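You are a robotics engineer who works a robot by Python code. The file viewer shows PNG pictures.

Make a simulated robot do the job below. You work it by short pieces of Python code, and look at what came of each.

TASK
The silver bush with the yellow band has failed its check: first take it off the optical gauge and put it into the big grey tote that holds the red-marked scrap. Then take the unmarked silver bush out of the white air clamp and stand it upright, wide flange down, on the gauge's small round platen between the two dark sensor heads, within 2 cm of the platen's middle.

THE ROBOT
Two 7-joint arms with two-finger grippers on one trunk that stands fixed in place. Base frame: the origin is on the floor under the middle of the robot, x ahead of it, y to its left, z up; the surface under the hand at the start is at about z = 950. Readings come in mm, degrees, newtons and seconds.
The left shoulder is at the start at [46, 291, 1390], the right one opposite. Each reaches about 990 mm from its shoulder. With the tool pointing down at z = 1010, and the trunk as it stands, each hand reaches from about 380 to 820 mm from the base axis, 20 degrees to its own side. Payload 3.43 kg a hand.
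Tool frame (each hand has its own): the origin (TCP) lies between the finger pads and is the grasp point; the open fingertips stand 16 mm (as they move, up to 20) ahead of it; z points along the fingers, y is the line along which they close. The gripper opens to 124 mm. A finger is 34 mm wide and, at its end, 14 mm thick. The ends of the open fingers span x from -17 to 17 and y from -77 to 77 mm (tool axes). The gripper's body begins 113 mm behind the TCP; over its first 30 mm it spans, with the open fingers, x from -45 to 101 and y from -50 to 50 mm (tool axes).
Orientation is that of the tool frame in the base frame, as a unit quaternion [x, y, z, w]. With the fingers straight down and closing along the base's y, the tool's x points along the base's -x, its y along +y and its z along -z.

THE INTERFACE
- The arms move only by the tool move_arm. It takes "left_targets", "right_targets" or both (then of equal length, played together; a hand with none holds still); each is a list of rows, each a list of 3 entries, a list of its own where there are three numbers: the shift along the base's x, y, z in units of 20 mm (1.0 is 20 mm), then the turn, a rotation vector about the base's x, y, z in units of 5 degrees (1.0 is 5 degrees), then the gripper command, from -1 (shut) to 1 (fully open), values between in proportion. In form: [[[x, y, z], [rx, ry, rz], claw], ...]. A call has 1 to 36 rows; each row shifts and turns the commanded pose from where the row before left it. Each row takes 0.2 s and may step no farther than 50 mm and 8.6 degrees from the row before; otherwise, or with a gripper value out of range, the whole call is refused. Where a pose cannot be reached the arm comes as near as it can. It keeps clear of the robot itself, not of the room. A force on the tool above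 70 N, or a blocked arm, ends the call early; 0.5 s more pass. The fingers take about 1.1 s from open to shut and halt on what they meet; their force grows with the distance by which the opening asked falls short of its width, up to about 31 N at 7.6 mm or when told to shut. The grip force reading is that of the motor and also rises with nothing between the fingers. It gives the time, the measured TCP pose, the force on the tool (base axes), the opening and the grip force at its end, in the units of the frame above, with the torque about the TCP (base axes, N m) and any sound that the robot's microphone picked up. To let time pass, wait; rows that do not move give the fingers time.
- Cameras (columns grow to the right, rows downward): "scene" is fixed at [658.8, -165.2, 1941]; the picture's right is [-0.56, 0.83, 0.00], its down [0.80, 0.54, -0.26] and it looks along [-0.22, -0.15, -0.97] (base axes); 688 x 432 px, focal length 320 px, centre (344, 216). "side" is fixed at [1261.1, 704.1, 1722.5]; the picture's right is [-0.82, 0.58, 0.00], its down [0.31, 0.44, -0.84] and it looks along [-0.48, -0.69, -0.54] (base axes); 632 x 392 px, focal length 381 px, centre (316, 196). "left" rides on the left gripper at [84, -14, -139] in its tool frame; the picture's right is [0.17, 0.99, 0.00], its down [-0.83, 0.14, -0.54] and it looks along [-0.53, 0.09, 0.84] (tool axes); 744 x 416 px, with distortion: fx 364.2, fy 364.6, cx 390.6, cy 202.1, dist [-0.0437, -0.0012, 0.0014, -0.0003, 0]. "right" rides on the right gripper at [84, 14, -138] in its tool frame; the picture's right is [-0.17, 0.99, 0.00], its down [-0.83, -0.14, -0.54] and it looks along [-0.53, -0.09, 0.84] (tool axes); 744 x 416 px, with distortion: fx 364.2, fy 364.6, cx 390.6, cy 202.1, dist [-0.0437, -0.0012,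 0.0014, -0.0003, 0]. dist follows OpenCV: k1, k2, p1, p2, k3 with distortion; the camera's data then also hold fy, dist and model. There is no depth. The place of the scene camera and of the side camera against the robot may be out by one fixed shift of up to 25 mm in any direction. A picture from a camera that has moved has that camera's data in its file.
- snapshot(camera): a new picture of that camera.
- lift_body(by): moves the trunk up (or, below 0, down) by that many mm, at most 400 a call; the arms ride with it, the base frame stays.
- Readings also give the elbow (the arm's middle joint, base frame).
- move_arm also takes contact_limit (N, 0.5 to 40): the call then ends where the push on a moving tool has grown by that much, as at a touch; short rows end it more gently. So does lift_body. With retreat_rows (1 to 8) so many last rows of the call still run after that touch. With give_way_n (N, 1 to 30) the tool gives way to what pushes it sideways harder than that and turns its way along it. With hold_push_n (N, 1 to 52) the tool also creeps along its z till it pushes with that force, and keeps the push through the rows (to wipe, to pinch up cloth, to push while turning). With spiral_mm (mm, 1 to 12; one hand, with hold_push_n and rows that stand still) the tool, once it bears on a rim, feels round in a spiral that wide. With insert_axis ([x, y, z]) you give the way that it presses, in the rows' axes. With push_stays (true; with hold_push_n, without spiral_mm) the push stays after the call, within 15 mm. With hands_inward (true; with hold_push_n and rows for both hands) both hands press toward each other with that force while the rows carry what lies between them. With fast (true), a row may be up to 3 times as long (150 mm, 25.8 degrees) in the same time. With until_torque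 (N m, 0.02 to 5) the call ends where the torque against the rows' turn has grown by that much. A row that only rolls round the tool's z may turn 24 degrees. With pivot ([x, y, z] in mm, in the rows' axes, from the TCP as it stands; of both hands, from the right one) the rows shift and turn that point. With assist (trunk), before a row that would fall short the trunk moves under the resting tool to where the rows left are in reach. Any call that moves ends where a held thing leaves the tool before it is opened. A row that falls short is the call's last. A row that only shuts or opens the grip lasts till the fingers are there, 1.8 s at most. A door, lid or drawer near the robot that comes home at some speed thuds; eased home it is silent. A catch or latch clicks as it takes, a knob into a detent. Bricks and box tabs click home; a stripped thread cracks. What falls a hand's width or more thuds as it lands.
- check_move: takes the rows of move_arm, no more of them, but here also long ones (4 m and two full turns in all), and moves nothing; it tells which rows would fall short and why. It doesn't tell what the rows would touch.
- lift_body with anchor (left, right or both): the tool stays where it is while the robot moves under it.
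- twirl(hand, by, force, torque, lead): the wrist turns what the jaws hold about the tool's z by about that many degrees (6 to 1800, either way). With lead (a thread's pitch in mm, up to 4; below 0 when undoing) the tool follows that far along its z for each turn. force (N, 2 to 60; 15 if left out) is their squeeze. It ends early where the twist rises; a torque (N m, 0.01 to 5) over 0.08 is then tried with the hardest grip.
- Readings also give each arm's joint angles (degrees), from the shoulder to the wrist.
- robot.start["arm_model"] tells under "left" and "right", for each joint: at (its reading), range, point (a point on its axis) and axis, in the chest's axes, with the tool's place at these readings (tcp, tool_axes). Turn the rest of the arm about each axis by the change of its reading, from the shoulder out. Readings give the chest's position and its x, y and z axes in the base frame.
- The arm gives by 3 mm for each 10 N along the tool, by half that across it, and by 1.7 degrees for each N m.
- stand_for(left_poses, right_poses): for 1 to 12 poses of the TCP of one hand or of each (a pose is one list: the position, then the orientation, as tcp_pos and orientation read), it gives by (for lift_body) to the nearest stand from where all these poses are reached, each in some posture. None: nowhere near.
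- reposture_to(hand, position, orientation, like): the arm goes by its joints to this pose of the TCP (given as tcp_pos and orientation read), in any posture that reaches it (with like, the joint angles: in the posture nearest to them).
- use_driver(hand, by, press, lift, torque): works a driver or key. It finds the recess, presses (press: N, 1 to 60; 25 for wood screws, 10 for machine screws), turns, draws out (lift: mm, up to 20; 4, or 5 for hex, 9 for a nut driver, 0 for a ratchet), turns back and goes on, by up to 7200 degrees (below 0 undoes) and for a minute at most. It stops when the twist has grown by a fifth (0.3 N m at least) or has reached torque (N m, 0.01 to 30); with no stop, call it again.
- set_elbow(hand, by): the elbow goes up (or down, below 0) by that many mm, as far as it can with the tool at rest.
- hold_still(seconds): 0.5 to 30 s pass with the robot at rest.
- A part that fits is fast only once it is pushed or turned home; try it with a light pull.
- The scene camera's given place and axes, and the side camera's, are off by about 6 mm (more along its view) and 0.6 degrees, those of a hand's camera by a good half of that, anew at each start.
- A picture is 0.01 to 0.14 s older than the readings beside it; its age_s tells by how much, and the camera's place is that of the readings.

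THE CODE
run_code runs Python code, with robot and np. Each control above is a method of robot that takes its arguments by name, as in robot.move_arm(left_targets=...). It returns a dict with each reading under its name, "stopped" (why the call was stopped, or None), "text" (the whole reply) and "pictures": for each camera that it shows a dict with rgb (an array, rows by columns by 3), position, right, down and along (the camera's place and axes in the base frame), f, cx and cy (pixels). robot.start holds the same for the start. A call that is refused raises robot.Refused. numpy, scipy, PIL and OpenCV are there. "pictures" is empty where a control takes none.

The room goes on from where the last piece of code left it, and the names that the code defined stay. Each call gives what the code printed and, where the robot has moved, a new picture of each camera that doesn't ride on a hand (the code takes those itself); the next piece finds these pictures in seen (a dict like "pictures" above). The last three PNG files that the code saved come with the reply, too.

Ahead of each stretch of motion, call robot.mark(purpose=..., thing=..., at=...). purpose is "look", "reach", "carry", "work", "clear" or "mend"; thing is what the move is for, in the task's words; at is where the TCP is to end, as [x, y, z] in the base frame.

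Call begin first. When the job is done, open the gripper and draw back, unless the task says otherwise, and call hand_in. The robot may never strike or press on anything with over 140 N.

Request:
begin()

```text
The code runs in /workdir/runs/start0.
time: 0.0
left_tcp_pos: [355.0, -5.9, 1332.0]
left_orientation: [0.0, 1.0, 0.0, 0.0]
left_force: [0.2, 0.2, 0.8]
left_ft_torque: [-0.02, -0.05, 0.03]
left_opening: 124.1
left_finger_force: 0.0
left_joint angles: [153.8, 3.9, -92.8, 107.0, -74.3, 43.9, -161.7]
left_elbow: [311.7, 286.7, 1669.5]
right_tcp_pos: [452.9, -481.4, 1332.7]
right_orientation: [0.0, 1.0, 0.0, -0.001]
right_force: [-0.2, -0.8, -0.2]
right_ft_torque: [0.01, -0.02, -0.01]
right_opening: 124.0
right_finger_force: 0.0
right_joint angles: [0.0, 138.3, 23.6, 102.4, -75.8, 43.6, 126.0]
right_elbow: [164.4, -537.3, 1664.7]
trunk travel left (down, up): [-536.0, 54.0]
chest position: [26.1, 0.0, 1395.7]
chest axes: [[0.9529, 0.0004, -0.3033], [-0.0004, 1.0, 0.0], [0.3033, 0.0001, 0.9529]]
at 0 s; pictures: scene, side
```

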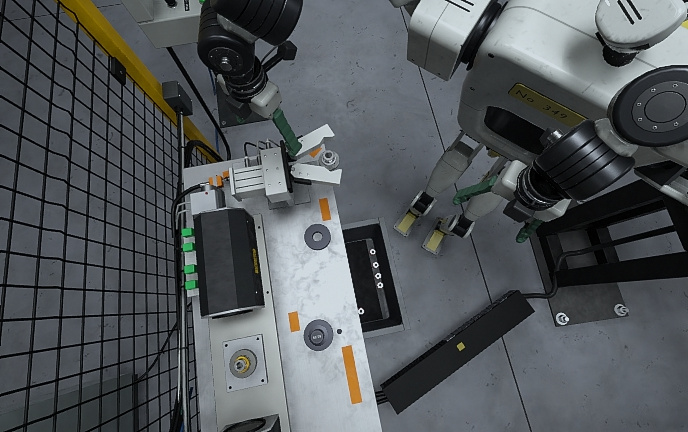

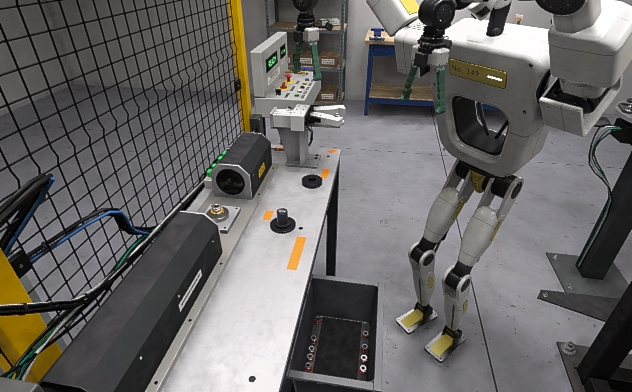

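```python
from PIL import Image
import cv2
print(robot.start.keys())
P={}
for c in ['scene','side','left','right']:
    r=robot.snapshot(camera=c)
    p=r['pictures'][c]; P[c]=p
    print(c,{k:v for k,v in p.items() if k!='rgb'})
def up(p,box,s,name):
    im=Image.fromarray(p['rgb']).crop(box); im=im.resize((im.width*s,im.height*s),Image.BICUBIC); im.save(name)
up(P['scene'],(160,100,440,432),4,'a.png')
up(P['side'],(170,70,420,392),4,'b.png')
Image.fromarray(np.vstack([P['left']['rgb'],P['right']['rgb']])).save('c.png')
```

```text
dict_keys(['stopped', 'text', 'time', 'left_tcp_pos', 'left_orientation', 'left_force', 'left_ft_torque', 'left_opening', 'left_finger_force', 'left_joint angles', 'left_elbow', 'right_tcp_pos', 'right_orientation', 'right_force', 'right_ft_torque', 'right_opening', 'right_finger_force', 'right_joint angles', 'right_elbow', 'trunk travel left (down, up)', 'chest position', 'chest axes', 'pictures', 'arm_model'])
scene {'position': array([ 658.8, -165.2, 1941. ]), 'right': array([-0.5554,  0.8316,  0.    ]), 'down': array([ 0.8027,  0.5361, -0.2614]), 'along': array([-0.2173, -0.1452, -0.9652]), 'f': 320.0, 'cx': 344.0, 'cy': 216.0, 'age_s': 0.091}
side {'position': array([1261.1,  704.1, 1722.5]), 'right': array([-0.8177,  0.5757,  0.    ]), 'down': array([ 0.3117,  0.4427, -0.8408]), 'along': array([-0.484 , -0.6875, -0.5414]), 'f': 381.4, 'cx': 316.0, 'cy': 196.0, 'age_s': 0.071}
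left {'position': array([ 270.5,  -20.1, 1472.6]), 'right': array([-1.669e-01,  9.859e-01,  2.000e-04]), 'down': array([0.83  , 0.1404, 0.5397]), 'along': array([ 0.5321,  0.0903, -0.8418]), 'f': 364.2, 'cx': 390.6, 'cy': 202.1, 'fy': 364.6, 'dist': array([-0.0437, -0.0012,  0.0014, -0.0003,  0.    ]), 'model': 'radial', 'age_s': 0.042}
right {'position': array([ 369.2, -468.1, 1472.2]), 'right': array([ 1.629e-01,  9.867e-01, -2.000e-04]), 'down': array([ 0.8308, -0.137 ,  0.5395]), 'along': array([ 0.5323, -0.088 , -0.8419]), 'f': 364.2, 'cx': 390.6, 'cy': 202.1, 'fy': 364.6, 'dist': array([-0.0437, -0.0012,  0.0014, -0.0003,  0.    ]), 'model': 'radial', 'age_s': 0.033}
at 0 s; pictures: a.png, b.png, c.png
```

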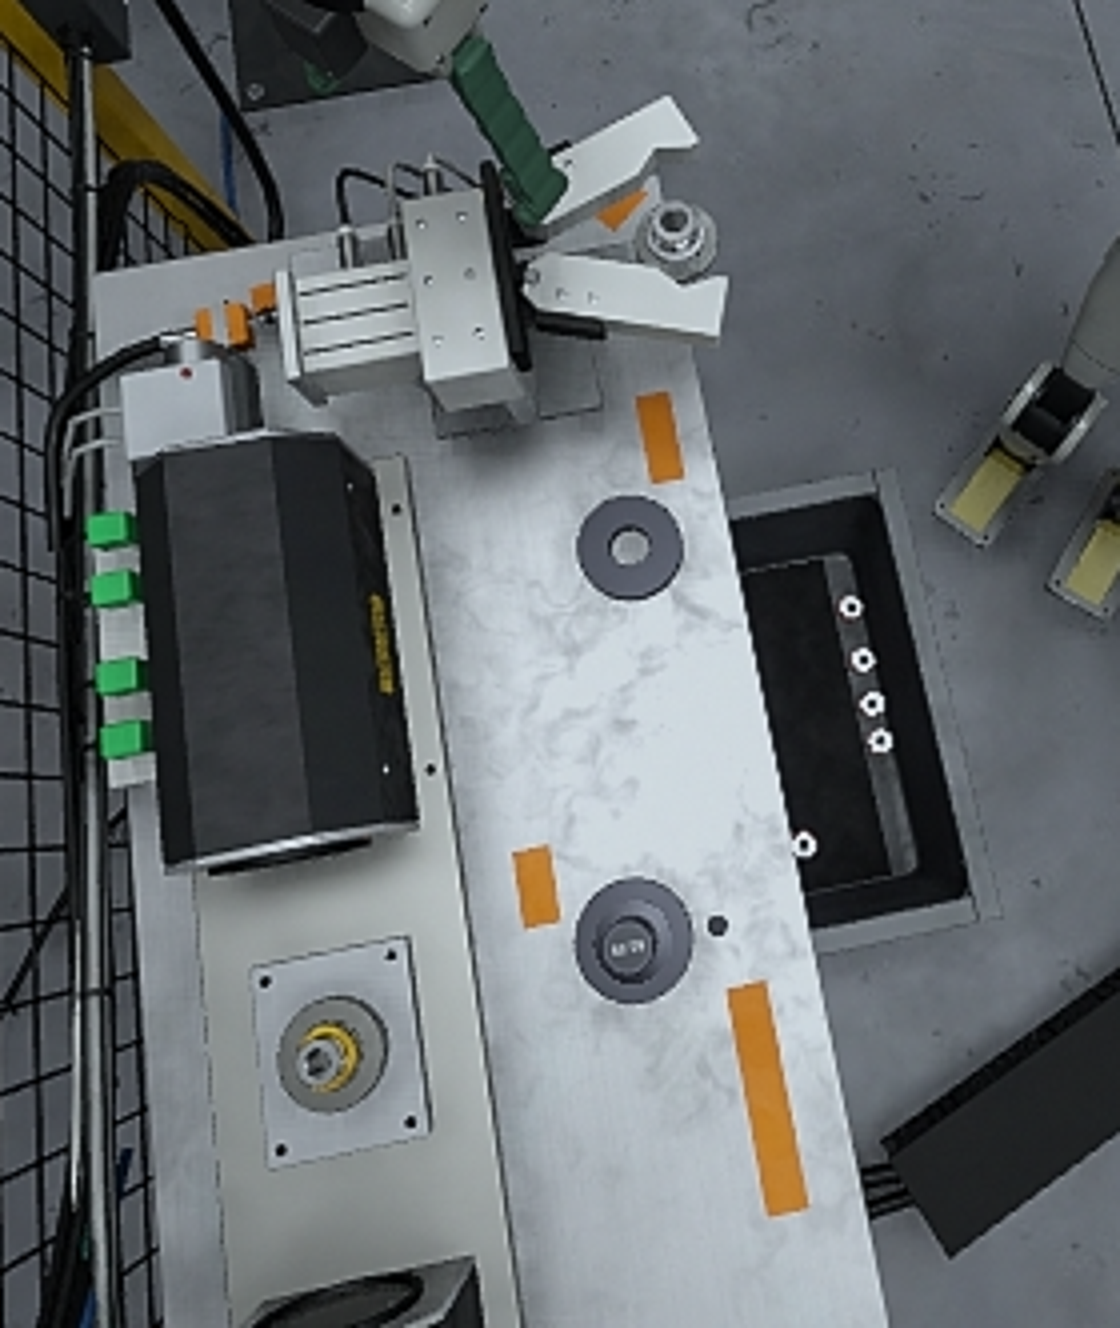

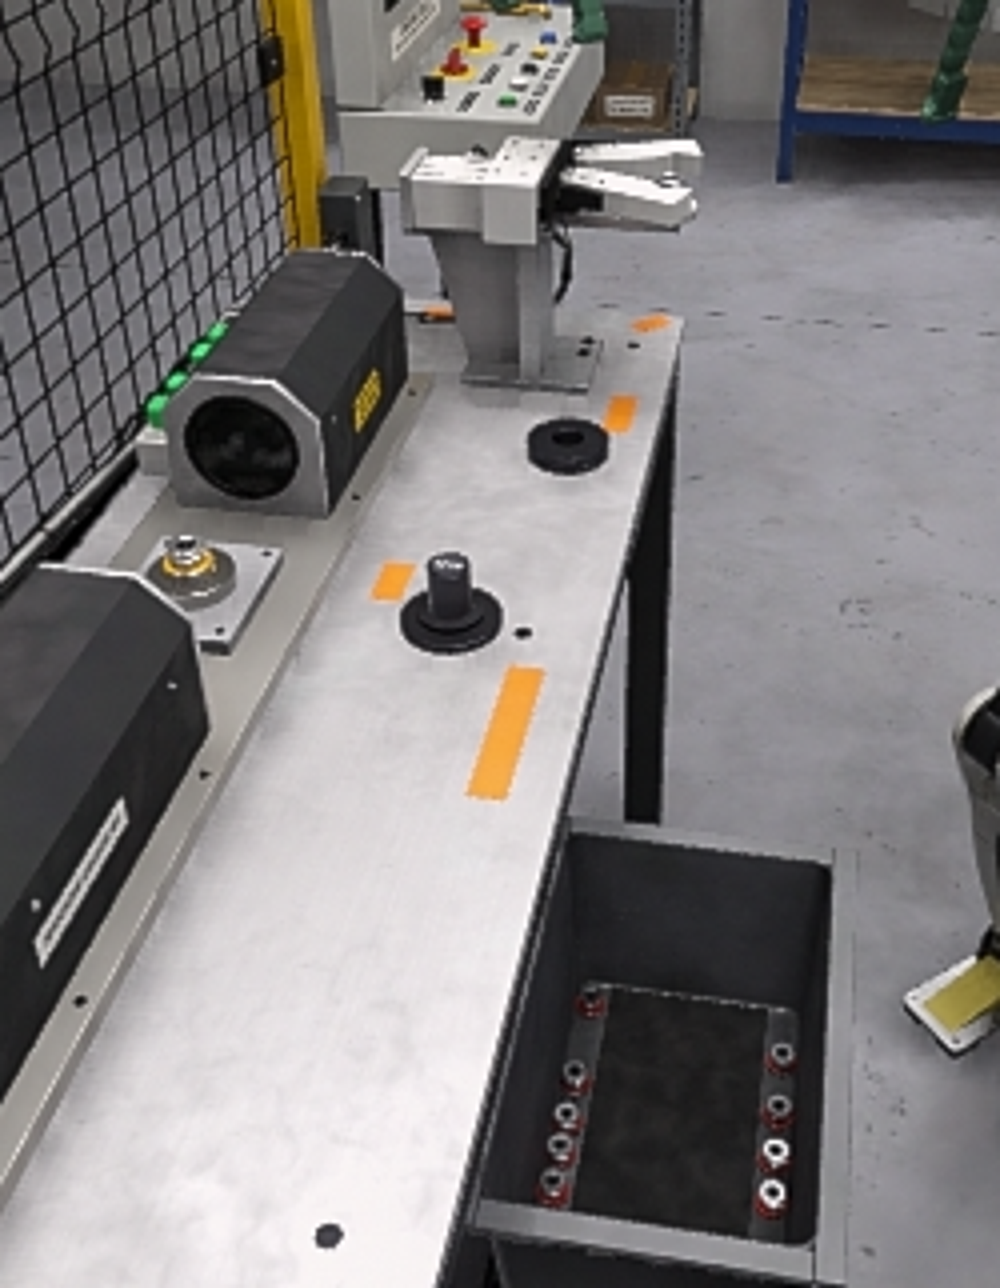

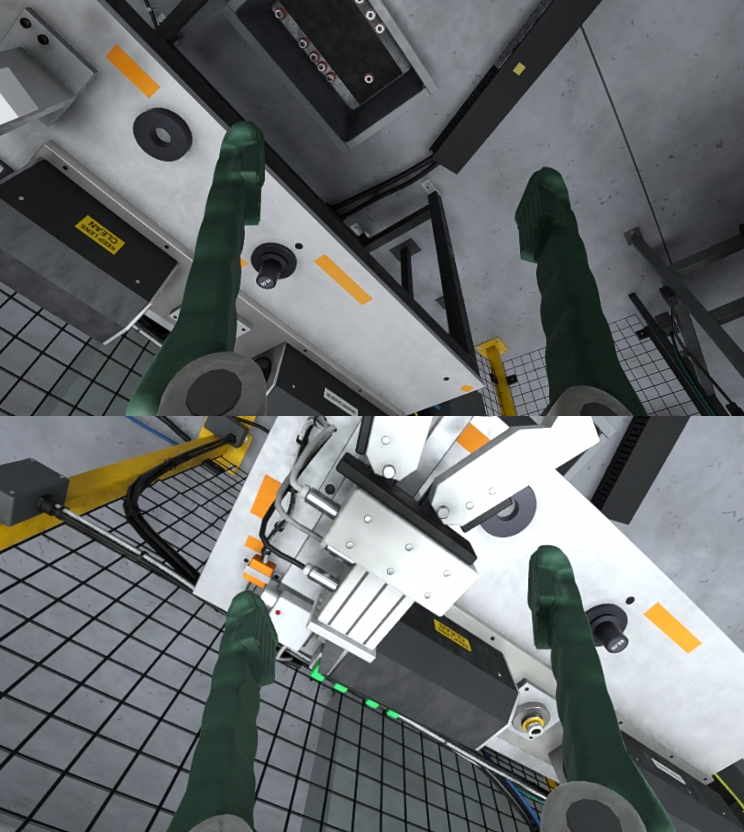

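```python
def up(p,box,s,name=None):
    im=Image.fromarray(p['rgb']).crop(box); im=im.resize((im.width*s,im.height*s),Image.BICUBIC)
    if name: im.save(name)
    return im
up(P['scene'],(270,110,360,200),12,'a.png')
up(P['side'],(260,85,360,175),12,'b.png')
a=up(P['scene'],(215,330,275,395),10); b=up(P['side'],(190,185,250,250),10); c=up(P['right'],(500,270,565,335),10)
im=Image.new('RGB',(1850,650)); im.paste(a,(0,0)); im.paste(b,(600,0)); im.paste(c,(1200,0)); im.save('c.png')
print(robot.start['arm_model'])
```

```text
{'left': {'at': [153.82, 3.94, -92.76, 107.01, -74.29, 43.88, -161.72], 'range': [[-66.0, 170.0], [-23.0, 147.0], [-147.0, 147.0], [2.0, 144.0], [-84.0, 84.0], [-115.0, 115.0], [-172.0, 172.0]], 'point': [[20.0, 216.0, 0.0], [20.0, 291.0, 0.0], [70.8, 298.9, 103.3], [191.8, 285.4, 345.8], [189.9, 10.7, 312.3], [257.8, -6.7, 273.1], [274.4, -6.8, 220.7]], 'axis': [[0.0, -1.0, 0.0], [-0.8974, 0.0, 0.4413], [-0.4402, -0.0688, -0.8953], [0.8949, 0.048, -0.4437], [-0.4425, 0.2258, -0.8679], [0.2986, 0.9497, 0.0948], [-0.3028, 0.0, 0.953]], 'slides': [False, False, False, False, False, False, False], 'tcp': [332.0, -6.8, 39.6], 'tool_axes': [[-0.953, -0.0004, -0.3028], [-0.0004, 1.0, -0.0002], [0.3028, 0.0, -0.953]]}, 'right': {'at': [-0.04, 138.29, 23.56, 102.39, -75.84, 43.58, 126.03], 'range': [[-66.0, 170.0], [-23.0, 147.0], [-147.0, 147.0], [2.0, 144.0], [-84.0, 84.0], [-115.0, 115.0], [-172.0, 172.0]], 'point': [[20.0, -216.1, 0.0], [20.0, -291.0, 0.0], [20.1, -367.8, 86.2], [49.7, -537.4, 295.8], [302.2, -436.9, 348.2], [350.8, -481.6, 302.6], [367.5, -481.6, 250.2]], 'axis': [[0.0, -1.0, 0.0], [-1.0, 0.0, 0.0007], [0.0006, -0.6654, 0.7465], [-0.3992, 0.6843, 0.6103], [0.1972, -0.5859, 0.786], [0.7705, 0.5883, 0.2452], [0.3031, 0.0002, -0.9529]], 'slides':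 [False, False, False, False, False, False, False], 'tcp': [425.1, -481.6, 69.2], 'tool_axes': [[-0.9529, -0.0002, -0.3031], [-0.0002, 1.0, 0.0001], [0.3031, 0.0002, -0.9529]]}}
at 0 s; pictures: a.png, b.png, c.png
```

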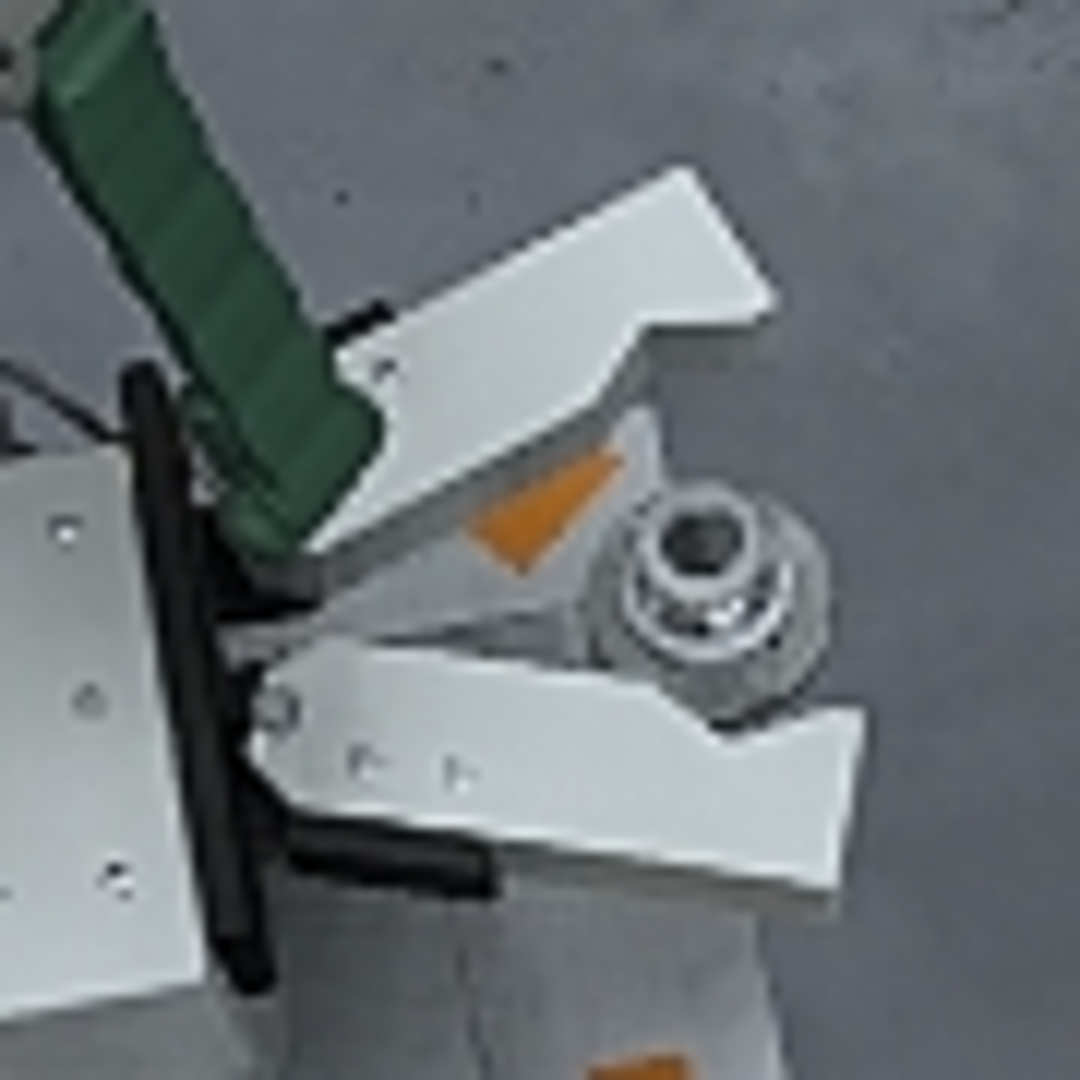

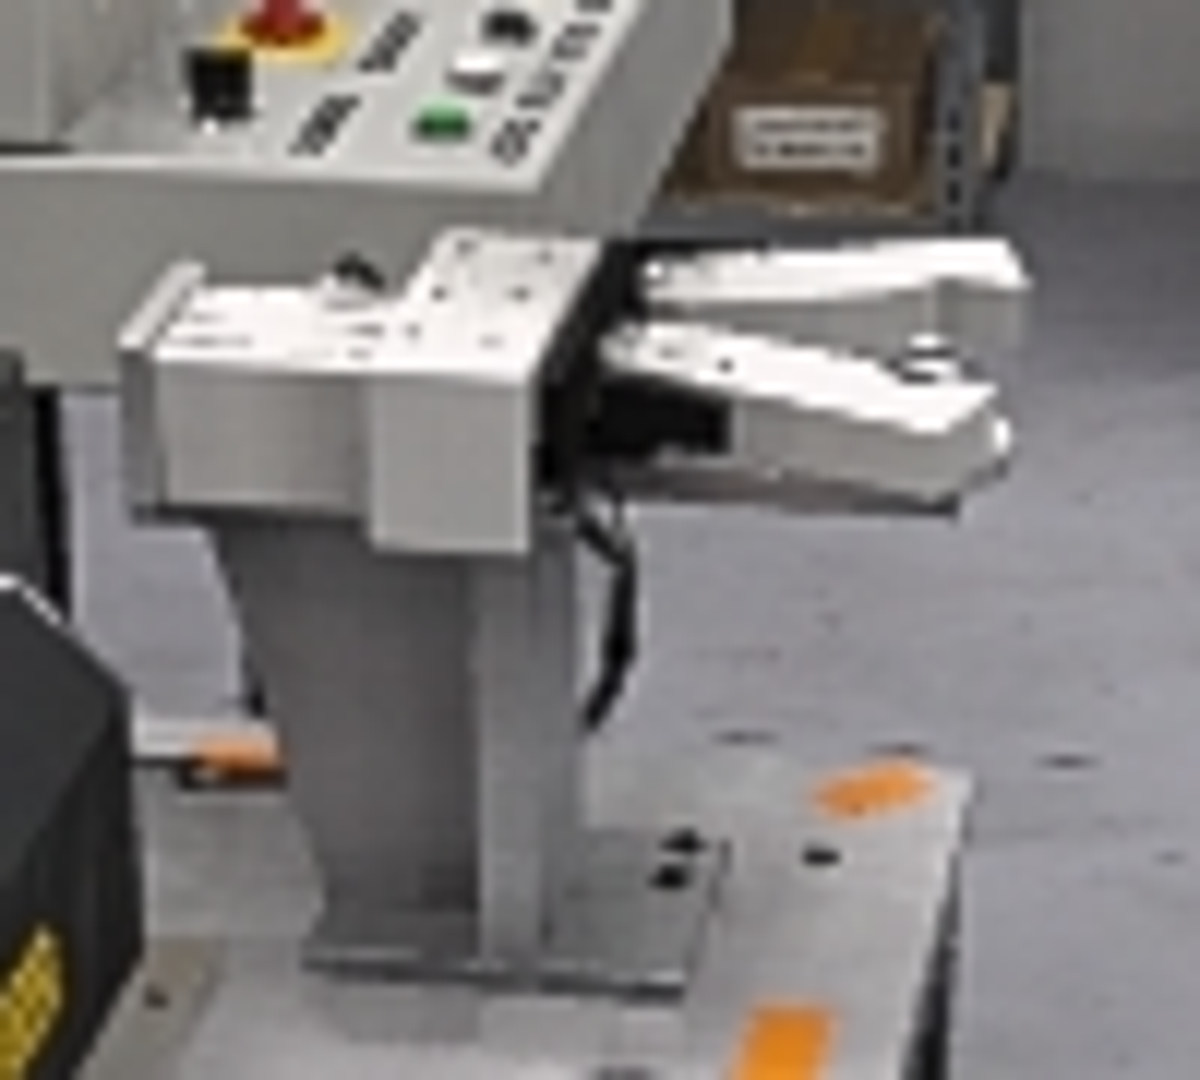

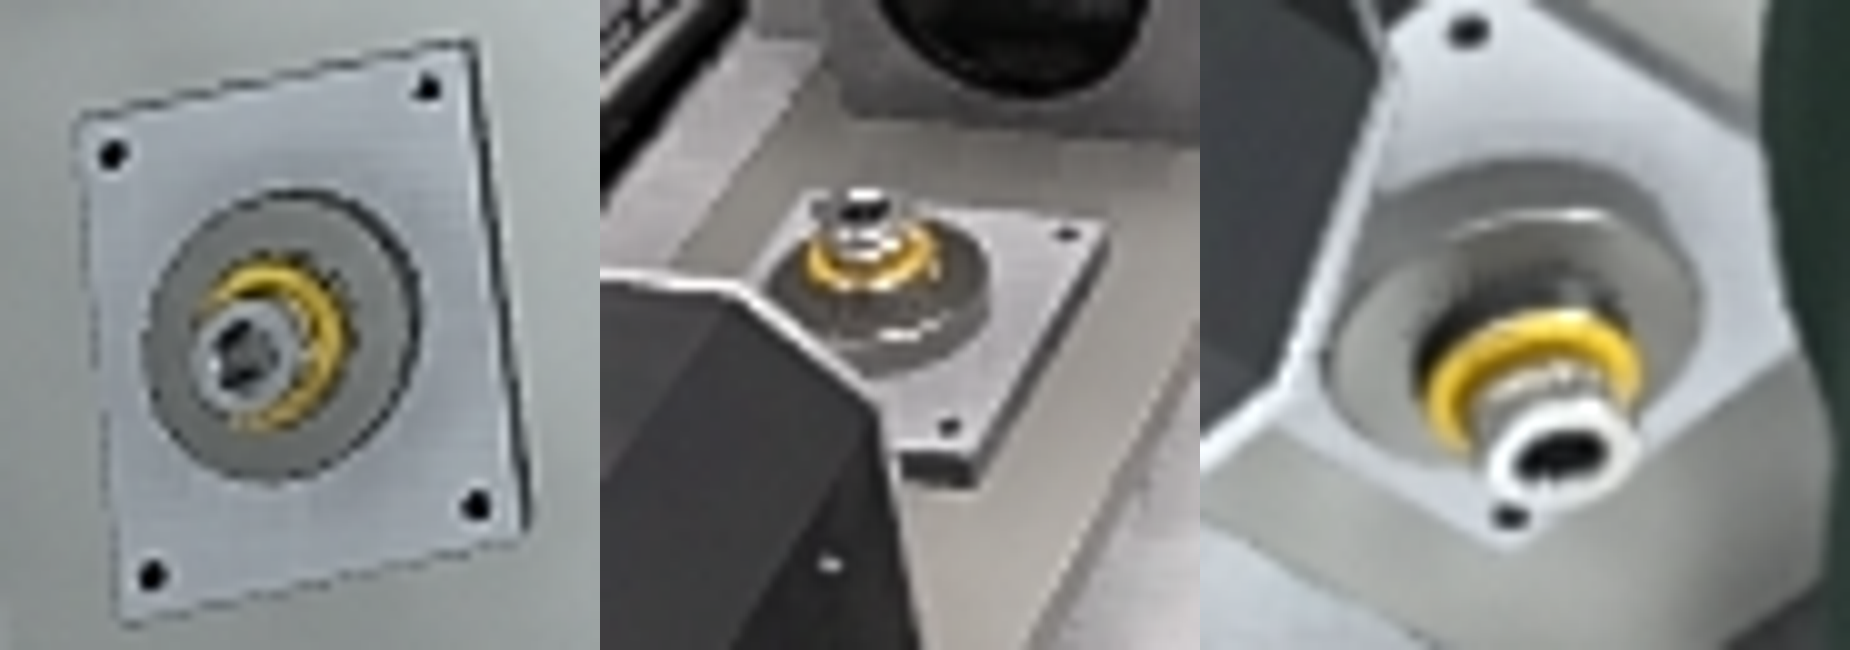

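```python
def ray(p,u,v):
    if 'dist' in p:
        K=np.array([[p['f'],0,p['cx']],[0,p['fy'],p['cy']],[0,0,1]])
        x,y=cv2.undistortPoints(np.array([[[u,v]]],float),K,np.array(p['dist']))[0,0]
    else:
        x=(u-p['cx'])/p['f']; y=(v-p['cy'])/p['f']
    d=np.array(p['along'])+x*np.array(p['right'])+y*np.array(p['down'])
    return np.array(p['position'],float),d/np.linalg.norm(d)
def tri(obs):
    A=np.zeros((3,3));b=np.zeros(3);R=[]
    for p,u,v in obs:
        o,d=ray(p,u,v);M=np.eye(3)-np.outer(d,d);A+=M;b+=M@o;R.append((o,M))
    X=np.linalg.solve(A,b)
    return X.round(1),[round(float(np.linalg.norm(M@(X-o))),1) for o,M in R]
def onz(p,u,v,z):
    o,d=ray(p,u,v);return (o+d*(z-o[2])/d[2]).round(1)
def proj(p,X):
    d=np.array(X,float)-p['position'];x=d@p['right']/(d@p['along']);y=d@p['down']/(d@p['along'])
    if 'dist' in p:
        k1,k2,p1,p2,k3=p['dist'];r2=x*x+y*y;k=1+k1*r2+k2*r2*r2
        x,y=x*k+2*p1*x*y+p2*(r2+2*x*x),y*k+p1*(r2+2*y*y)+2*p2*x*y
        return np.array([p['cx']+p['f']*x,p['cy']+p['fy']*y])
    return np.array([p['cx']+p['f']*x,p['cy']+p['f']*y])
S,D,L,Rr=P['scene'],P['side'],P['left'],P['right']
print('yellow top',tri([(S,239.7,365.5),(D,216.2,206.0),(Rr,536,315.5)]))
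print('yellow top sd',tri([(S,239.7,365.5),(D,216.2,206.0)]))
print('hole',tri([(S,257.7,338.8),(D,236.6,208.4),(Rr,526.7,273.1)]))
print('hole2',tri([(S,262.6,380.5),(D,225,227.7)]))
print('hole3',tri([(S,230.2,387.5),(Rr,531.1,321.6)]))
print('platen',tri([(S,242.8,364),(D,217.5,212.8),(Rr,531.3,304)]))
print('new top',tri([(S,328.5,155),(D,337.3,115.2)]))
up(L,(0,0,500,416),3,'a.png'); up(Rr,(200,0,744,416),3,'b.png')
```

```text
yellow top (array([ 939.1, -299.3, 1033.9]), [4.7, 5.1, 9.4])
yellow top sd (array([ 941.4, -303.6, 1035.3]), [0.5, 0.5])
hole (array([ 870. , -306.7,  993.5]), [4.8, 4.6, 9.3])
hole2 (array([ 948.2, -234.8,  994.5]), [0.4, 0.4])
hole3 (array([1007.5, -290.8,  990.6]), [7.3, 7.3])
platen (array([ 939.1, -299. , 1007.2]), [4.8, 4.9, 9.5])
new top (array([ 377. , -404.1, 1184.7]), [2.3, 2.3])
at 0 s; pictures: a.png, b.png
```

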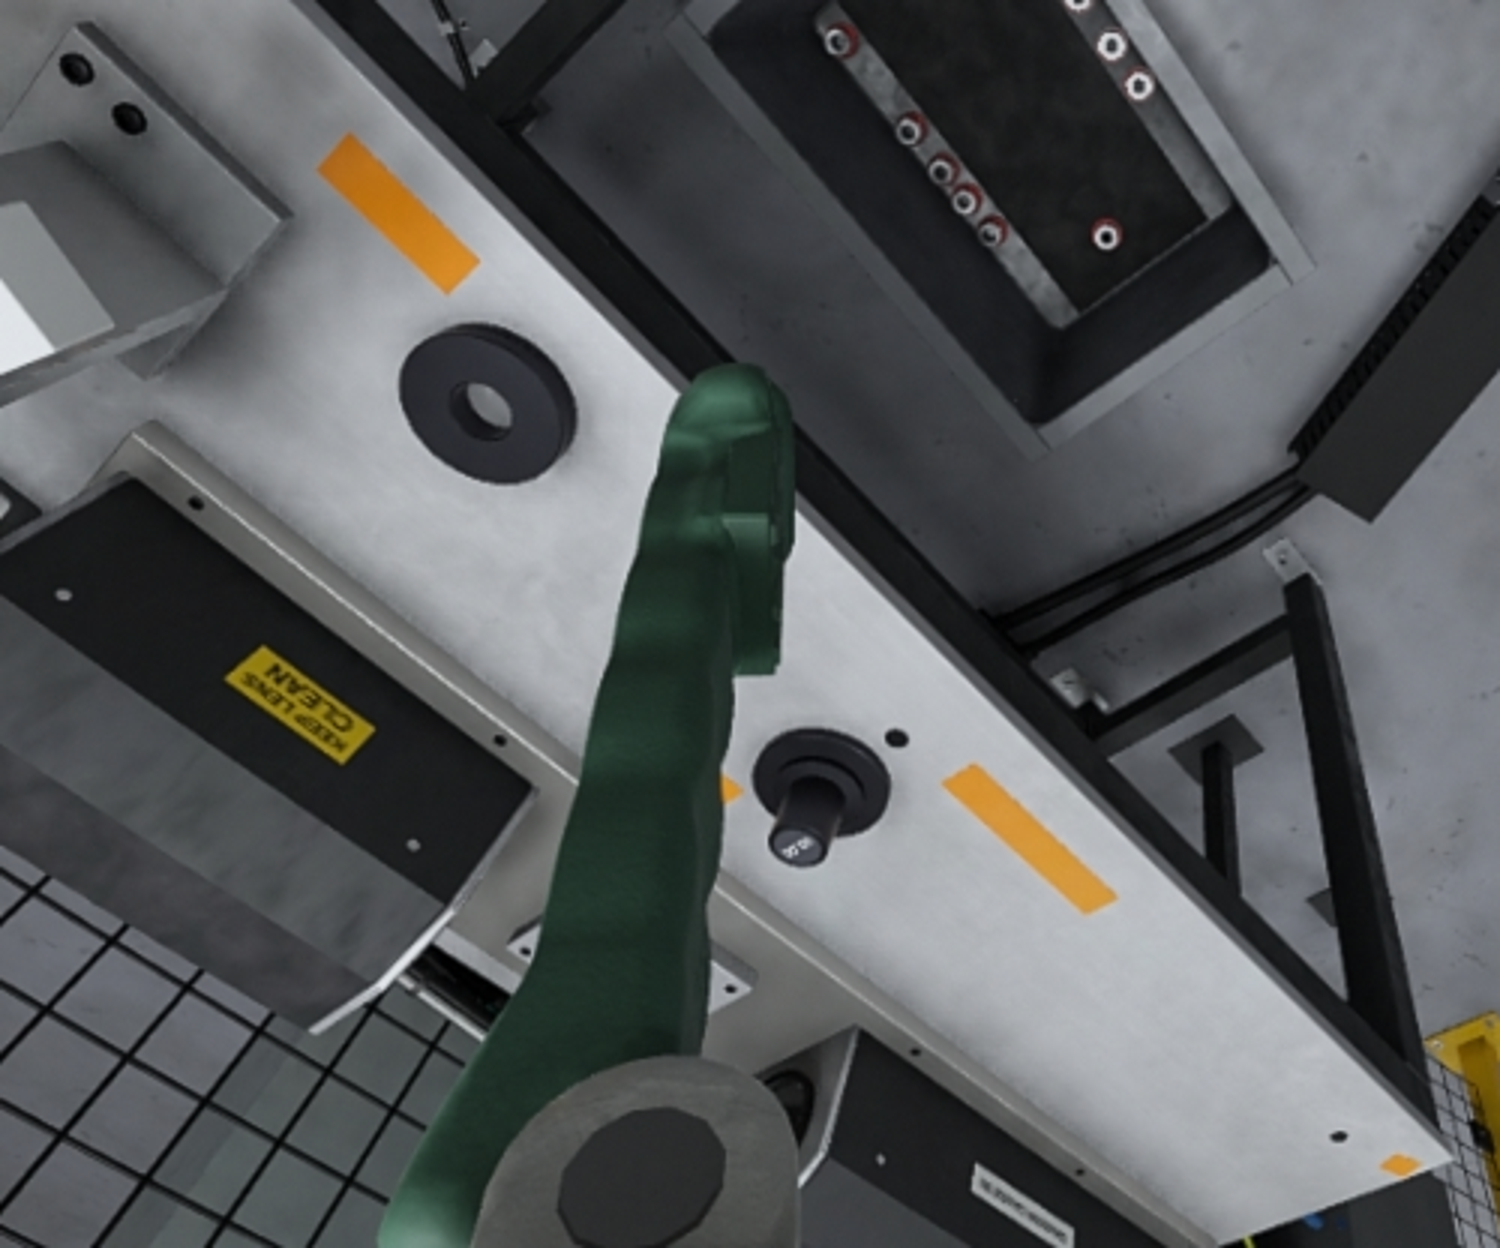

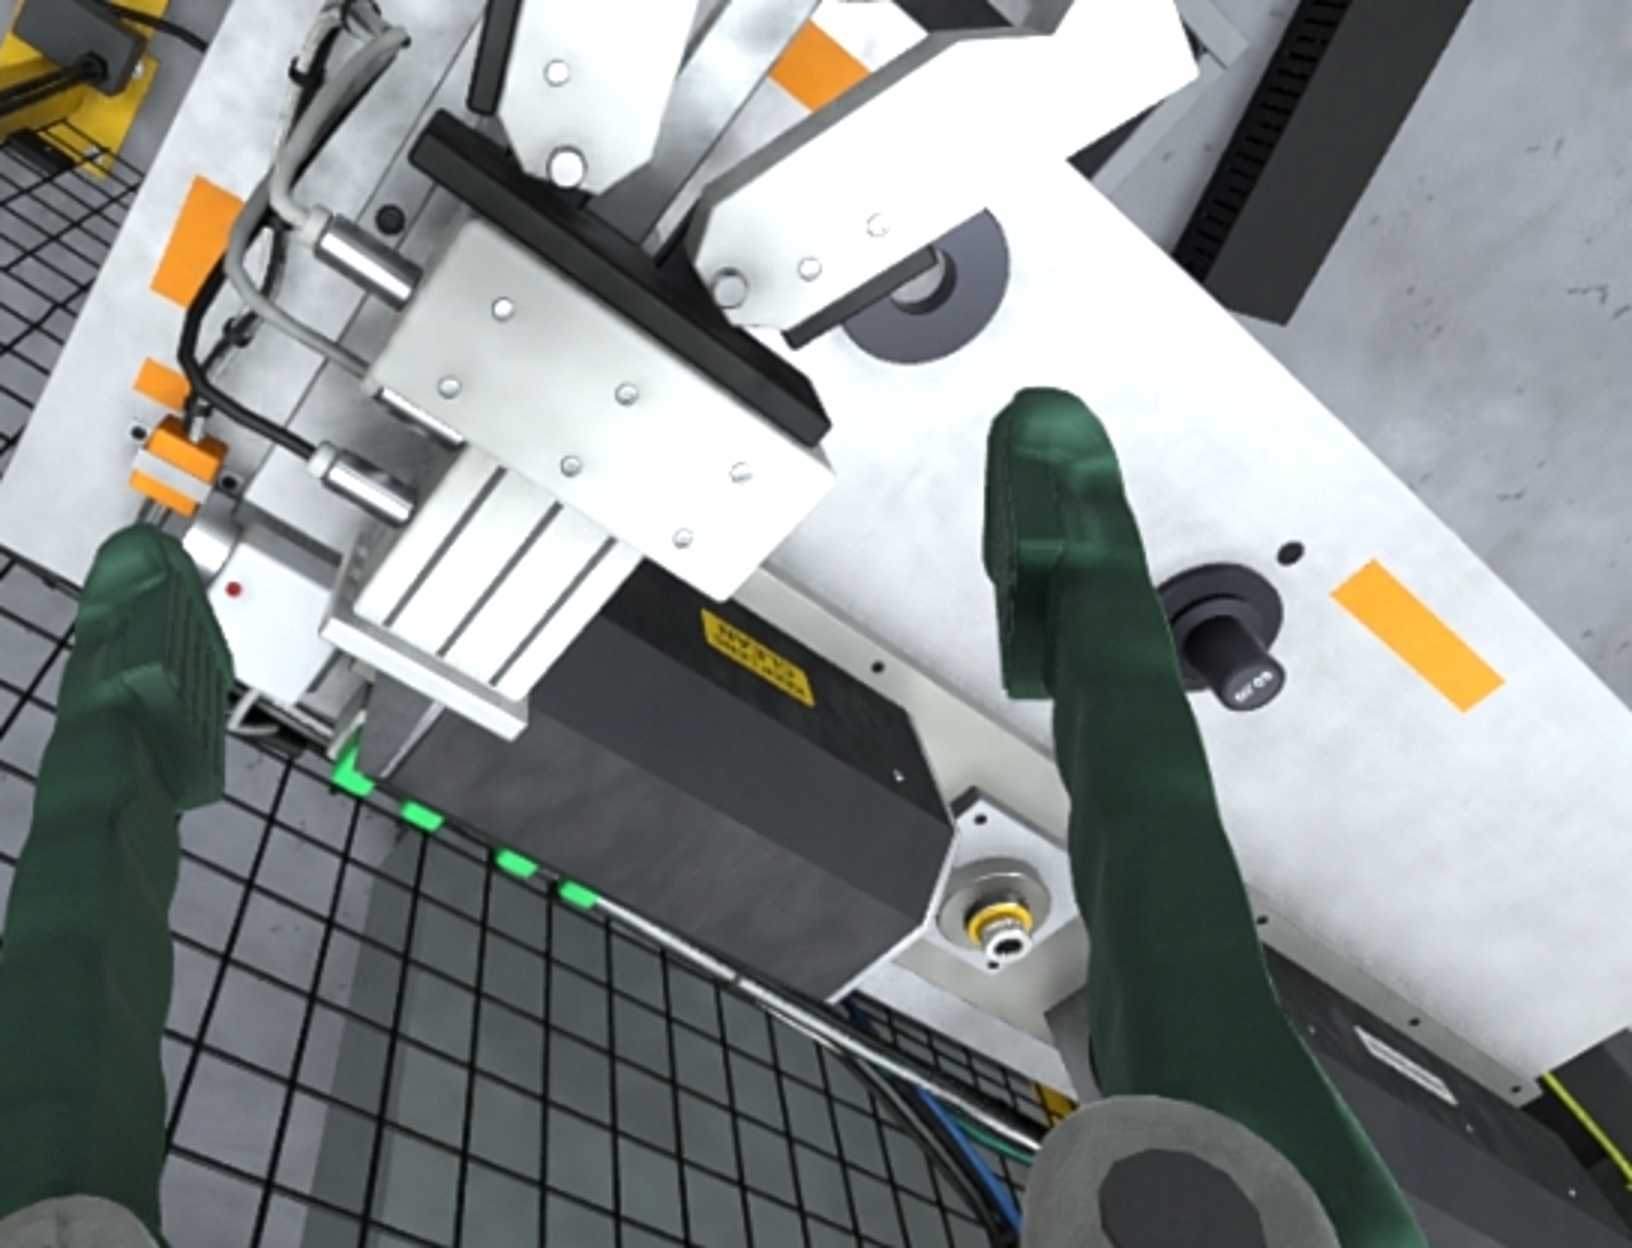

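```python
from scipy.optimize import least_squares
from scipy.spatial.transform import Rotation as Rot
s_=lambda x,y:('S',160+x/4,100+y/4)
d_=lambda x,y:('D',170+x/4,70+y/4)
l_=lambda x,y:('L',x/3,y/3)
r_=lambda x,y:('R',200+x/3,y/3)
LM={
'hole':[s_(717,926),d_(523,633),l_(896,738),r_(1291,552)],
't1':[s_(727,988),d_(510,667),l_(942,783),r_(1331,596)],
't2':[s_(765,981),d_(545,669),l_(975,764),r_(1373,559)],
't3':[s_(808,1209),d_(506,799),l_(1118,898),r_(1505,682)],
't4':[s_(767,1217),d_(468,796),l_(1087,914),r_(1466,712)],
'u1':[s_(636,396),l_(317,168)],
'u2':[s_(667,392),l_(350,133),d_(638,396)],
'u3':[s_(684,478),l_(481,262),d_(629,431)],
'u4':[s_(652,483),l_(448,295)],
'g1':[s_(396,509),l_(196,503),d_(413,393)],
'g2':[s_(430,769),l_(500,740),d_(356,497),r_(878,666)],
'g3':[d_(204,774),l_(915,1052),r_(1262,919)],
'g4':[d_(80,1001),l_(1080,1171),r_(1414,1022)],
'h2':[d_(329,1235),l_(1339,1136)],
'p1':[('S',257.7,338.8),('D',236.6,208.4),('R',526.7,273.1),l_(525,951)],
'p2':[('S',262.6,380.5),('D',225,227.7),l_(730,989)],
'p3':[('S',230.2,387.5),('R',531.1,321.6)],
'ytop':[('S',239.7,365.5),('D',216.2,206.0),('R',536,315.5)],
'platen':[('S',242.8,364),('D',217.5,212.8),('R',531.3,304)],
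'c1':[s_(421,224),r_(450,386),('D',260+463/12,85+247/12)],
'c2':[s_(462,216),r_(503,308),('D',260+544/12,85+256/12)],
'c3':[s_(428,280),r_(570,465),('D',260+440/12,85+292/12)],
'c4':[s_(470,273),r_(627,393),('D',260+520/12,85+294/12)],
'c5':[s_(437,341),r_(683,537),('D',260+413/12,85+331/12)],
'c6':[s_(479,333),r_(741,471),('D',260+491/12,85+341/12)],
'red':[s_(186,373),r_(233,589)],
'b1':[s_(851,607),d_(782,1053)],
'b2':[s_(862,659),d_(778,1105)],
'b3':[s_(872,704),d_(775,1150),l_(1111,45)],
'b4':[s_(880,740),d_(772,1192),l_(1139,86)],
'b5':[s_(804,845),l_(1106,236)],
'b6':[d_(590,1000),l_(838,41)],
'b7':[d_(574,1072),l_(909,131)],
'b8':[d_(567,1113),l_(941,172)],
'b9':[d_(560,1144),l_(964,201)],
'b10':[d_(552,1181),l_(990,233)],
'ntop':[('S',328.5,155),('D',337.3,115.2)],
'plug':[s_(628,947),d_(449,565),l_(798,847),r_(1253,686)],
'jawA':[('S',270+838/12,110+888/12),('D',260+950/12,85+432/12),r_(1198,72)],
}
CAM={'S':S,'D':D,'L':L,'R':Rr}
def adj(p,t,w):
    q=dict(p);R=Rot.from_rotvec(np.radians(w)).as_matrix()
    q['position']=p['position']+t
    for k in('right','down','along'):q[k]=R@p[k]
    return q
names=list(LM)
X0=np.array([tri([(CAM[c],u,v) for c,u,v in LM[n]])[0] for n in names])
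def cams(x):
    sh=x[:3];o={}
    for i,c in enumerate('SDLR'):
        o[c]=adj(CAM[c],x[3+6*i:6+6*i]+(sh if c in 'SD' else 0),x[6+6*i:9+6*i])
    return o
def res(x):
    C=cams(x);X=x[27:].reshape(-1,3);r=[x[:3]/12]
    for i,c in enumerate('SDLR'):
        k=1 if c in 'SD' else .55
        r+= [x[3+6*i:6+6*i]/(4*k),x[6+6*i:9+6*i]/(.4*k)]
    for n,Xi in zip(names,X):
        for c,u,v in LM[n]: r.append((proj(C[c],Xi)-[u,v])/.5)
    return np.concatenate(r)
sol=least_squares(res,np.r_[np.zeros(27),X0.ravel()],loss='soft_l1')
print(sol.x[:3].round(1),sol.x[3:27].reshape(4,6).round(2))
C=cams(sol.x);XL=dict(zip(names,sol.x[27:].reshape(-1,3)))
for n in names: print(n,XL[n].round(1),[round(float(np.linalg.norm(proj(C[c],XL[n])-[u,v])),1) for c,u,v in LM[n]])
```

```text
[-0.4 15.1 -3.8] [[-0.35 -1.   -1.23 -0.02  0.24  0.21]
 [ 0.31  2.33  0.79  0.21 -0.1  -0.1 ]
 [ 1.57 -1.15  0.04 -0.03 -0.03 -0.05]
 [-1.54  0.74  0.08 -0.05  0.02  0.04]]
hole [ 728.  -117.6  948.4] [0.3, 0.2, 0.3, 0.3]
t1 [760.8 -87.9 948.2] [0.4, 0.2, 0.2, 0.6]
t2 [740.3 -68.2 948.5] [0.1, 0.1, 0.1, 0.2]
t3 [845.4  37.5 948.7] [0.3, 0.2, 0.1, 0.1]
t4 [865.4  18.2 948.7] [0.5, 0.1, 0.2, 0.2]
u1 [ 429.8 -400.   948.4] [0.1, 0.0]
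u2 [ 411.8 -381.3  947.8] [0.2, 0.1, 0.4]
u3 [ 464.  -327.8  949.1] [0.4, 0.2, 0.4]
u4 [ 482.9 -346.8  949.2] [0.3, 0.1]
g1 [ 613.9 -496.8  966.3] [0.1, 0.1, 0.2]
g2 [ 755.1 -354.5  966.7] [0.2, 0.0, 0.1, 0.1]
g3 [1016.3  -92.   967. ] [0.1, 0.2, 0.3]
g4 [1157.8   49.8  966.9] [0.0, 0.2, 0.2]
h2 [1100.2  259.8  949. ] [0.2, 0.2]
p1 [ 868.7 -297.9  985.8] [0.5, 1.1, 0.8, 30.2]
p2 [ 945.5 -220.5  982.7] [0.1, 0.1, 0.0]
p3 [1007.4 -282.4  984. ] [0.1, 0.1]
ytop [ 938.8 -289.5 1024.1] [0.2, 0.1, 0.1]
platen [ 939.  -289.3  996.7] [0.2, 0.1, 0.1]
c1 [ 468.9 -517.5 1194. ] [0.1, 0.0, 0.2]
c2 [ 450.4 -499.3 1193.7] [0.3, 0.1, 0.3]
c3 [ 497.1 -489.5 1194.1] [0.2, 0.1, 0.2]
c4 [ 478.4 -470.8 1194.4] [0.1, 0.0, 0.1]
c5 [ 525.3 -460.8 1193.8] [0.2, 0.1, 0.3]
c6 [ 507.  -442.4 1193.3] [0.1, 0.1, 0.2]
red [ 621.1 -680.3 1011.7] [0.2, 0.1]
b1 [ 310.5 -173.4   34. ] [0.1, 0.1]
b2 [ 366.3 -118.1   33.9] [0.0, 0.0]
b3 [413.  -71.1  36.7] [0.2, 0.0, 0.1]
b4 [451.9 -32.   35.1] [0.3, 0.0, 0.1]
b5 [635.  -46.1  40.8] [0.1, 0.1]
b6 [ 461.4 -395.6   22.5] [0.2, 0.1]
b7 [ 549.1 -304.5   35.5] [0.2, 0.2]
b8 [ 591.2 -261.8   35.2] [0.1, 0.0]
b9 [ 622.4 -231.1   34.4] [0.1, 0.0]
b10 [ 657.8 -195.5   33.5] [0.2, 0.2]
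ntop [ 368.6 -393.5 1171. ] [0.2, 0.4]
plug [ 769.7 -162.2 1008.2] [0.1, 0.2, 0.0, 0.1]
jawA [ 422.  -321.  1182.3] [0.1, 0.8, 0.1]
at 0 s; pictures: none, as the robot has not moved
```

```python
Sc,Dc,Lc,Rc=[C[k] for k in 'SDLR']
def T(*o): 
    X,e=tri([(C[c],u,v) for c,u,v in o]); return X,ab(X),e
def ab(X): return np.array([(X[0]+X[1])/2**.5,(X[0]-X[1])/2**.5,X[2]]).round(1)
def xy(a,b,z): return np.array([(a+b)/2**.5,(a-b)/2**.5,z])
def Z(o,z): 
    X=onz(C[o[0]],o[1],o[2],z); return X,ab(X)
print('tote outer near-left',T(s_(1001,915),l_(1313,268)))
print('tote inner near-left',T(s_(969,895),l_(1275,262),d_(812,1243)))
print('tote inner near-right',T(s_(876,491),d_(832,866)))
print('tote inner far-left',T(l_(1037,427),d_(477,1200)))
print('tote inner far-right',T(l_(707,40),d_(570,835)))
print('tote floor',T(s_(846,552),d_(795,1008)),T(s_(917,872),l_(1230,205)))
print('mat',T(s_(822,559),d_(766,1008)),T(s_(893,876),l_(1208,220)),Z(l_(1082,312),15))
print('table edge',Z(s_(694,350),948.6),Z(s_(886,1320),948.6),Z(d_(683,318),948.6),Z(l_(1452,1158),948.6),Z(s_(96,272),948.6))
print('head1 top',T(s_(195,859),d_(198,377)),T(s_(312,838),d_(289,381),r_(922,928)),T(s_(375,828),d_(322,417),r_(955,829)))
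print('head2 top',Z(d_(40,566),1100),Z(d_(137,572),1100), T(d_(208,735),l_(858,1027),s_(474,1257)))
sj=lambda x,y:('S',270+x/12,110+y/12)
for q in [(838,888),(864,707),(730,742),(655,688),(330,643),(685,168),(778,305),(645,325),(592,392),(310,548)]:
    print('jaw',q,Z(sj(*q),1182.3))
print('ntop',ab(XL['ntop']))
for n in XL:
    if n[0]=='b' or n in('plug','platen'):print(n,ab(XL[n]))
# diameters
print('neck',Z(sj(645,540),1171),Z(sj(762,540),1171))
print('flange',Z(sj(622,590),1152),Z(sj(795,590),1152))
print('seat',Z(sj(583,608),1143),Z(sj(832,608),1143))
print('y top',Z(('R',500+27.6,317),1024),Z(('R',500+44,314),1024))
print('y band',Z(('R',500+22.5,310),1008),Z(('R',500+44.3,307),1008))
print('platen',Z(('S',229,364),996.7),Z(('S',256.3,364),996.7))
```

```text
tote outer near-left (array([572. , 186.2, 274.9]), array([536.1, 272.8, 274.9]), [1.0, 1.0])
tote inner near-left (array([572.9, 142. , 278.2]), array([505.5, 304.7, 278.2]), [1.3, 1.3, 0.6])
tote inner near-right (array([ 201.2, -227. ,  266. ]), array([-18.2, 302.8, 266. ]), [0.4, 0.4])
tote inner far-left (array([814.9, -95.2, 264.6]), array([508.9, 643.5, 264.6]), [2.3, 2.3])
tote inner far-right (array([ 447.4, -460.9,  272.1]), array([ -9.5, 642.3, 272.1]), [0.7, 0.7])
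tote floor (array([ 240.8, -225. ,   20.4]), array([ 11.2, 329.4,  20.4]), [0.2, 0.2]) (array([575.5, 107.6,  18.9]), array([483. , 330.9,  18.9]), [2.4, 2.4])
mat (array([ 269.9, -250. ,   15.9]), array([ 14.1, 367.6,  15.9]), [0.4, 0.4]) (array([599.2,  82.8,  16.6]), array([482.2, 365.1,  16.6]), [1.9, 1.9]) (array([747.5, -65.2,  15. ]), array([482.5, 574.7,  15. ]))
table edge (array([ 370.7, -383.6,  948.6]), array([ -9.1, 533.4, 948.6])) (array([873. , 118.2, 948.6]), array([700.9, 533.7, 948.6])) (array([ 258.3, -500.5,  948.6]), array([-171.3,  536.6,  948.6])) (array([1117.8,  365.2,  948.6]), array([1048.6,  532.2,  948.6])) (array([ 592.3, -835.9,  948.6]), array([-172.3, 1009.9,  948.6]))
head1 top (array([ 865.5, -414.2, 1099. ]), array([ 319.1,  904.9, 1099. ]), [2.2, 2.2]) (array([ 811.7, -361.2, 1103.6]), array([ 318.6,  829.4, 1103.6]), [4.2, 8.2, 5.0]) (array([ 790.1, -339. , 1068.2]), array([ 319. ,  798.4, 1068.2]), [4.9, 3.2, 2.2])
head2 top (array([1068.1, -211.8, 1100. ]), array([ 605.5,  905. , 1100. ])) (array([1015.3, -165.6, 1100. ]), array([ 600.8,  835. , 1100. ])) (array([ 995.1, -135.1,  963.6]), array([608.1, 799.2, 963.6]), [1.6, 2.2, 2.1])
jaw (838, 888) (array([ 422.1, -320.7, 1182.3]), array([  71.7,  525.2, 1182.3]))
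jaw (864, 707) (array([ 385.1, -339.1, 1182.3]), array([  32.5,  512.1, 1182.3]))
jaw (730, 742) (array([ 407.6, -358.1, 1182.3]), array([  35. ,  541.4, 1182.3]))
jaw (655, 688) (array([ 406.4, -378.3, 1182.3]), array([  19.9,  554.9, 1182.3]))
jaw (330, 643) (array([ 436.6, -441.7, 1182.3]), array([  -3.6,  621.1, 1182.3]))
jaw (685, 168) (array([ 300.6, -444. , 1182.3]), array([-101.4,  526.5, 1182.3]))
jaw (778, 305) (array([ 316.9, -407.9, 1182.3]), array([ -64.3,  512.5, 1182.3]))
jaw (645, 325) (array([ 337.2, -429.2, 1182.3]), array([ -65.1,  541.9, 1182.3]))
jaw (592, 392) (array([ 356.9, -429.5, 1182.3]), array([ -51.3,  556.1, 1182.3]))
jaw (310, 548) (array([ 421.1, -458.3, 1182.3]), array([ -26.3,  621.8, 1182.3]))
ntop [ -17.6  538.9 1171. ]
platen [459.4 868.6 996.7]
b1 [ 96.9 342.1  34. ]
b2 [175.6 342.5  33.9]
b3 [241.8 342.3  36.7]
b4 [296.9 342.2  35.1]
b5 [416.4 481.6  40.8]
b6 [ 46.5 606.   22.5]
b7 [173.  603.5  35.5]
b8 [232.9 603.2  35.2]
b9 [276.8 603.5  34.4]
b10 [326.8 603.4  33.5]
plug [ 429.5  659.  1008.2]
neck (array([ 375.1, -403.5, 1171. ]), array([ -20.1,  550.6, 1171. ])) (array([ 360.9, -382.4, 1171. ]), array([ -15.2,  525.6, 1171. ]))
flange (array([ 381. , -407.1, 1152. ]), array([ -18.5,  557.3, 1152. ])) (array([ 359.4, -375.1, 1152. ]), array([ -11.1,  519.4, 1152. ]))
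seat (array([ 386.3, -414.7, 1143. ]), array([ -20.1,  566.4, 1143. ])) (array([ 355. , -368.3, 1143. ]), array([  -9.4,  511.5, 1143. ]))
y top (array([ 940.9, -304.7, 1024. ]), array([ 449.9,  880.8, 1024. ])) (array([ 937.9, -274.8, 1024. ]), array([ 468.9,  857.5, 1024. ]))
y band (array([ 939.4, -309.5, 1008. ]), array([ 445.4,  883.1, 1008. ])) (array([ 938.2, -268.8, 1008. ]), array([ 473.3,  853.5, 1008. ]))
platen (array([ 960. , -319.7,  996.7]), array([452.8, 904.9, 996.7])) (array([ 918.9, -258.6,  996.7]), array([466.9, 832.6, 996.7]))
at 0 s; pictures: none, as the robot has not moved
```

```python
R0=Rot.from_quat([0,1,0,0])
def ori(yaw,tilt):
    # fingers lean forward (tip toward heading yaw) by tilt; closing axis level
    return Rot.from_euler('z',yaw,degrees=True)*Rot.from_euler('y',-tilt,degrees=True)*R0
print(ori(0,30).as_matrix().round(2))
for yaw in (0,-20,-45):
  for tilt in (0,10,20,30,40,50,60):
    try:
        r=robot.stand_for(right_poses=[[939,-289,1020]+list(ori(yaw,tilt).as_quat())])
        print(yaw,tilt,r['text'].replace('\n',' | ')[:250])
    except Exception as e: print(yaw,tilt,e)
for z in (50,100,200,300):
    r=robot.stand_for(right_poses=[list(xy(130,430,z))+list(ori(-45,0).as_quat())]);print(z,r['text'][:250])
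```

```text
[[-0.87  0.    0.5 ]
 [ 0.    1.    0.  ]
 [-0.5   0.   -0.87]]
0 0 by: None
0 10 by: None
0 20 by: None
0 30 by: None
0 40 by: -300.0
0 50 by: -300.0
0 60 by: -400.0
-20 0 by: None
-20 10 by: None
-20 20 by: None
-20 30 by: None
-20 40 by: -300.0
-20 50 by: -300.0
-20 60 by: -400.0
-45 0 by: None
-45 10 by: None
-45 20 by: None
-45 30 by: None
-45 40 by: None
-45 50 by: -400.0
-45 60 by: -400.0
50 by: -500.0
100 by: -500.0
200 by: -400.0
300 by: -400.0
at 0 s; pictures: scene, side
```

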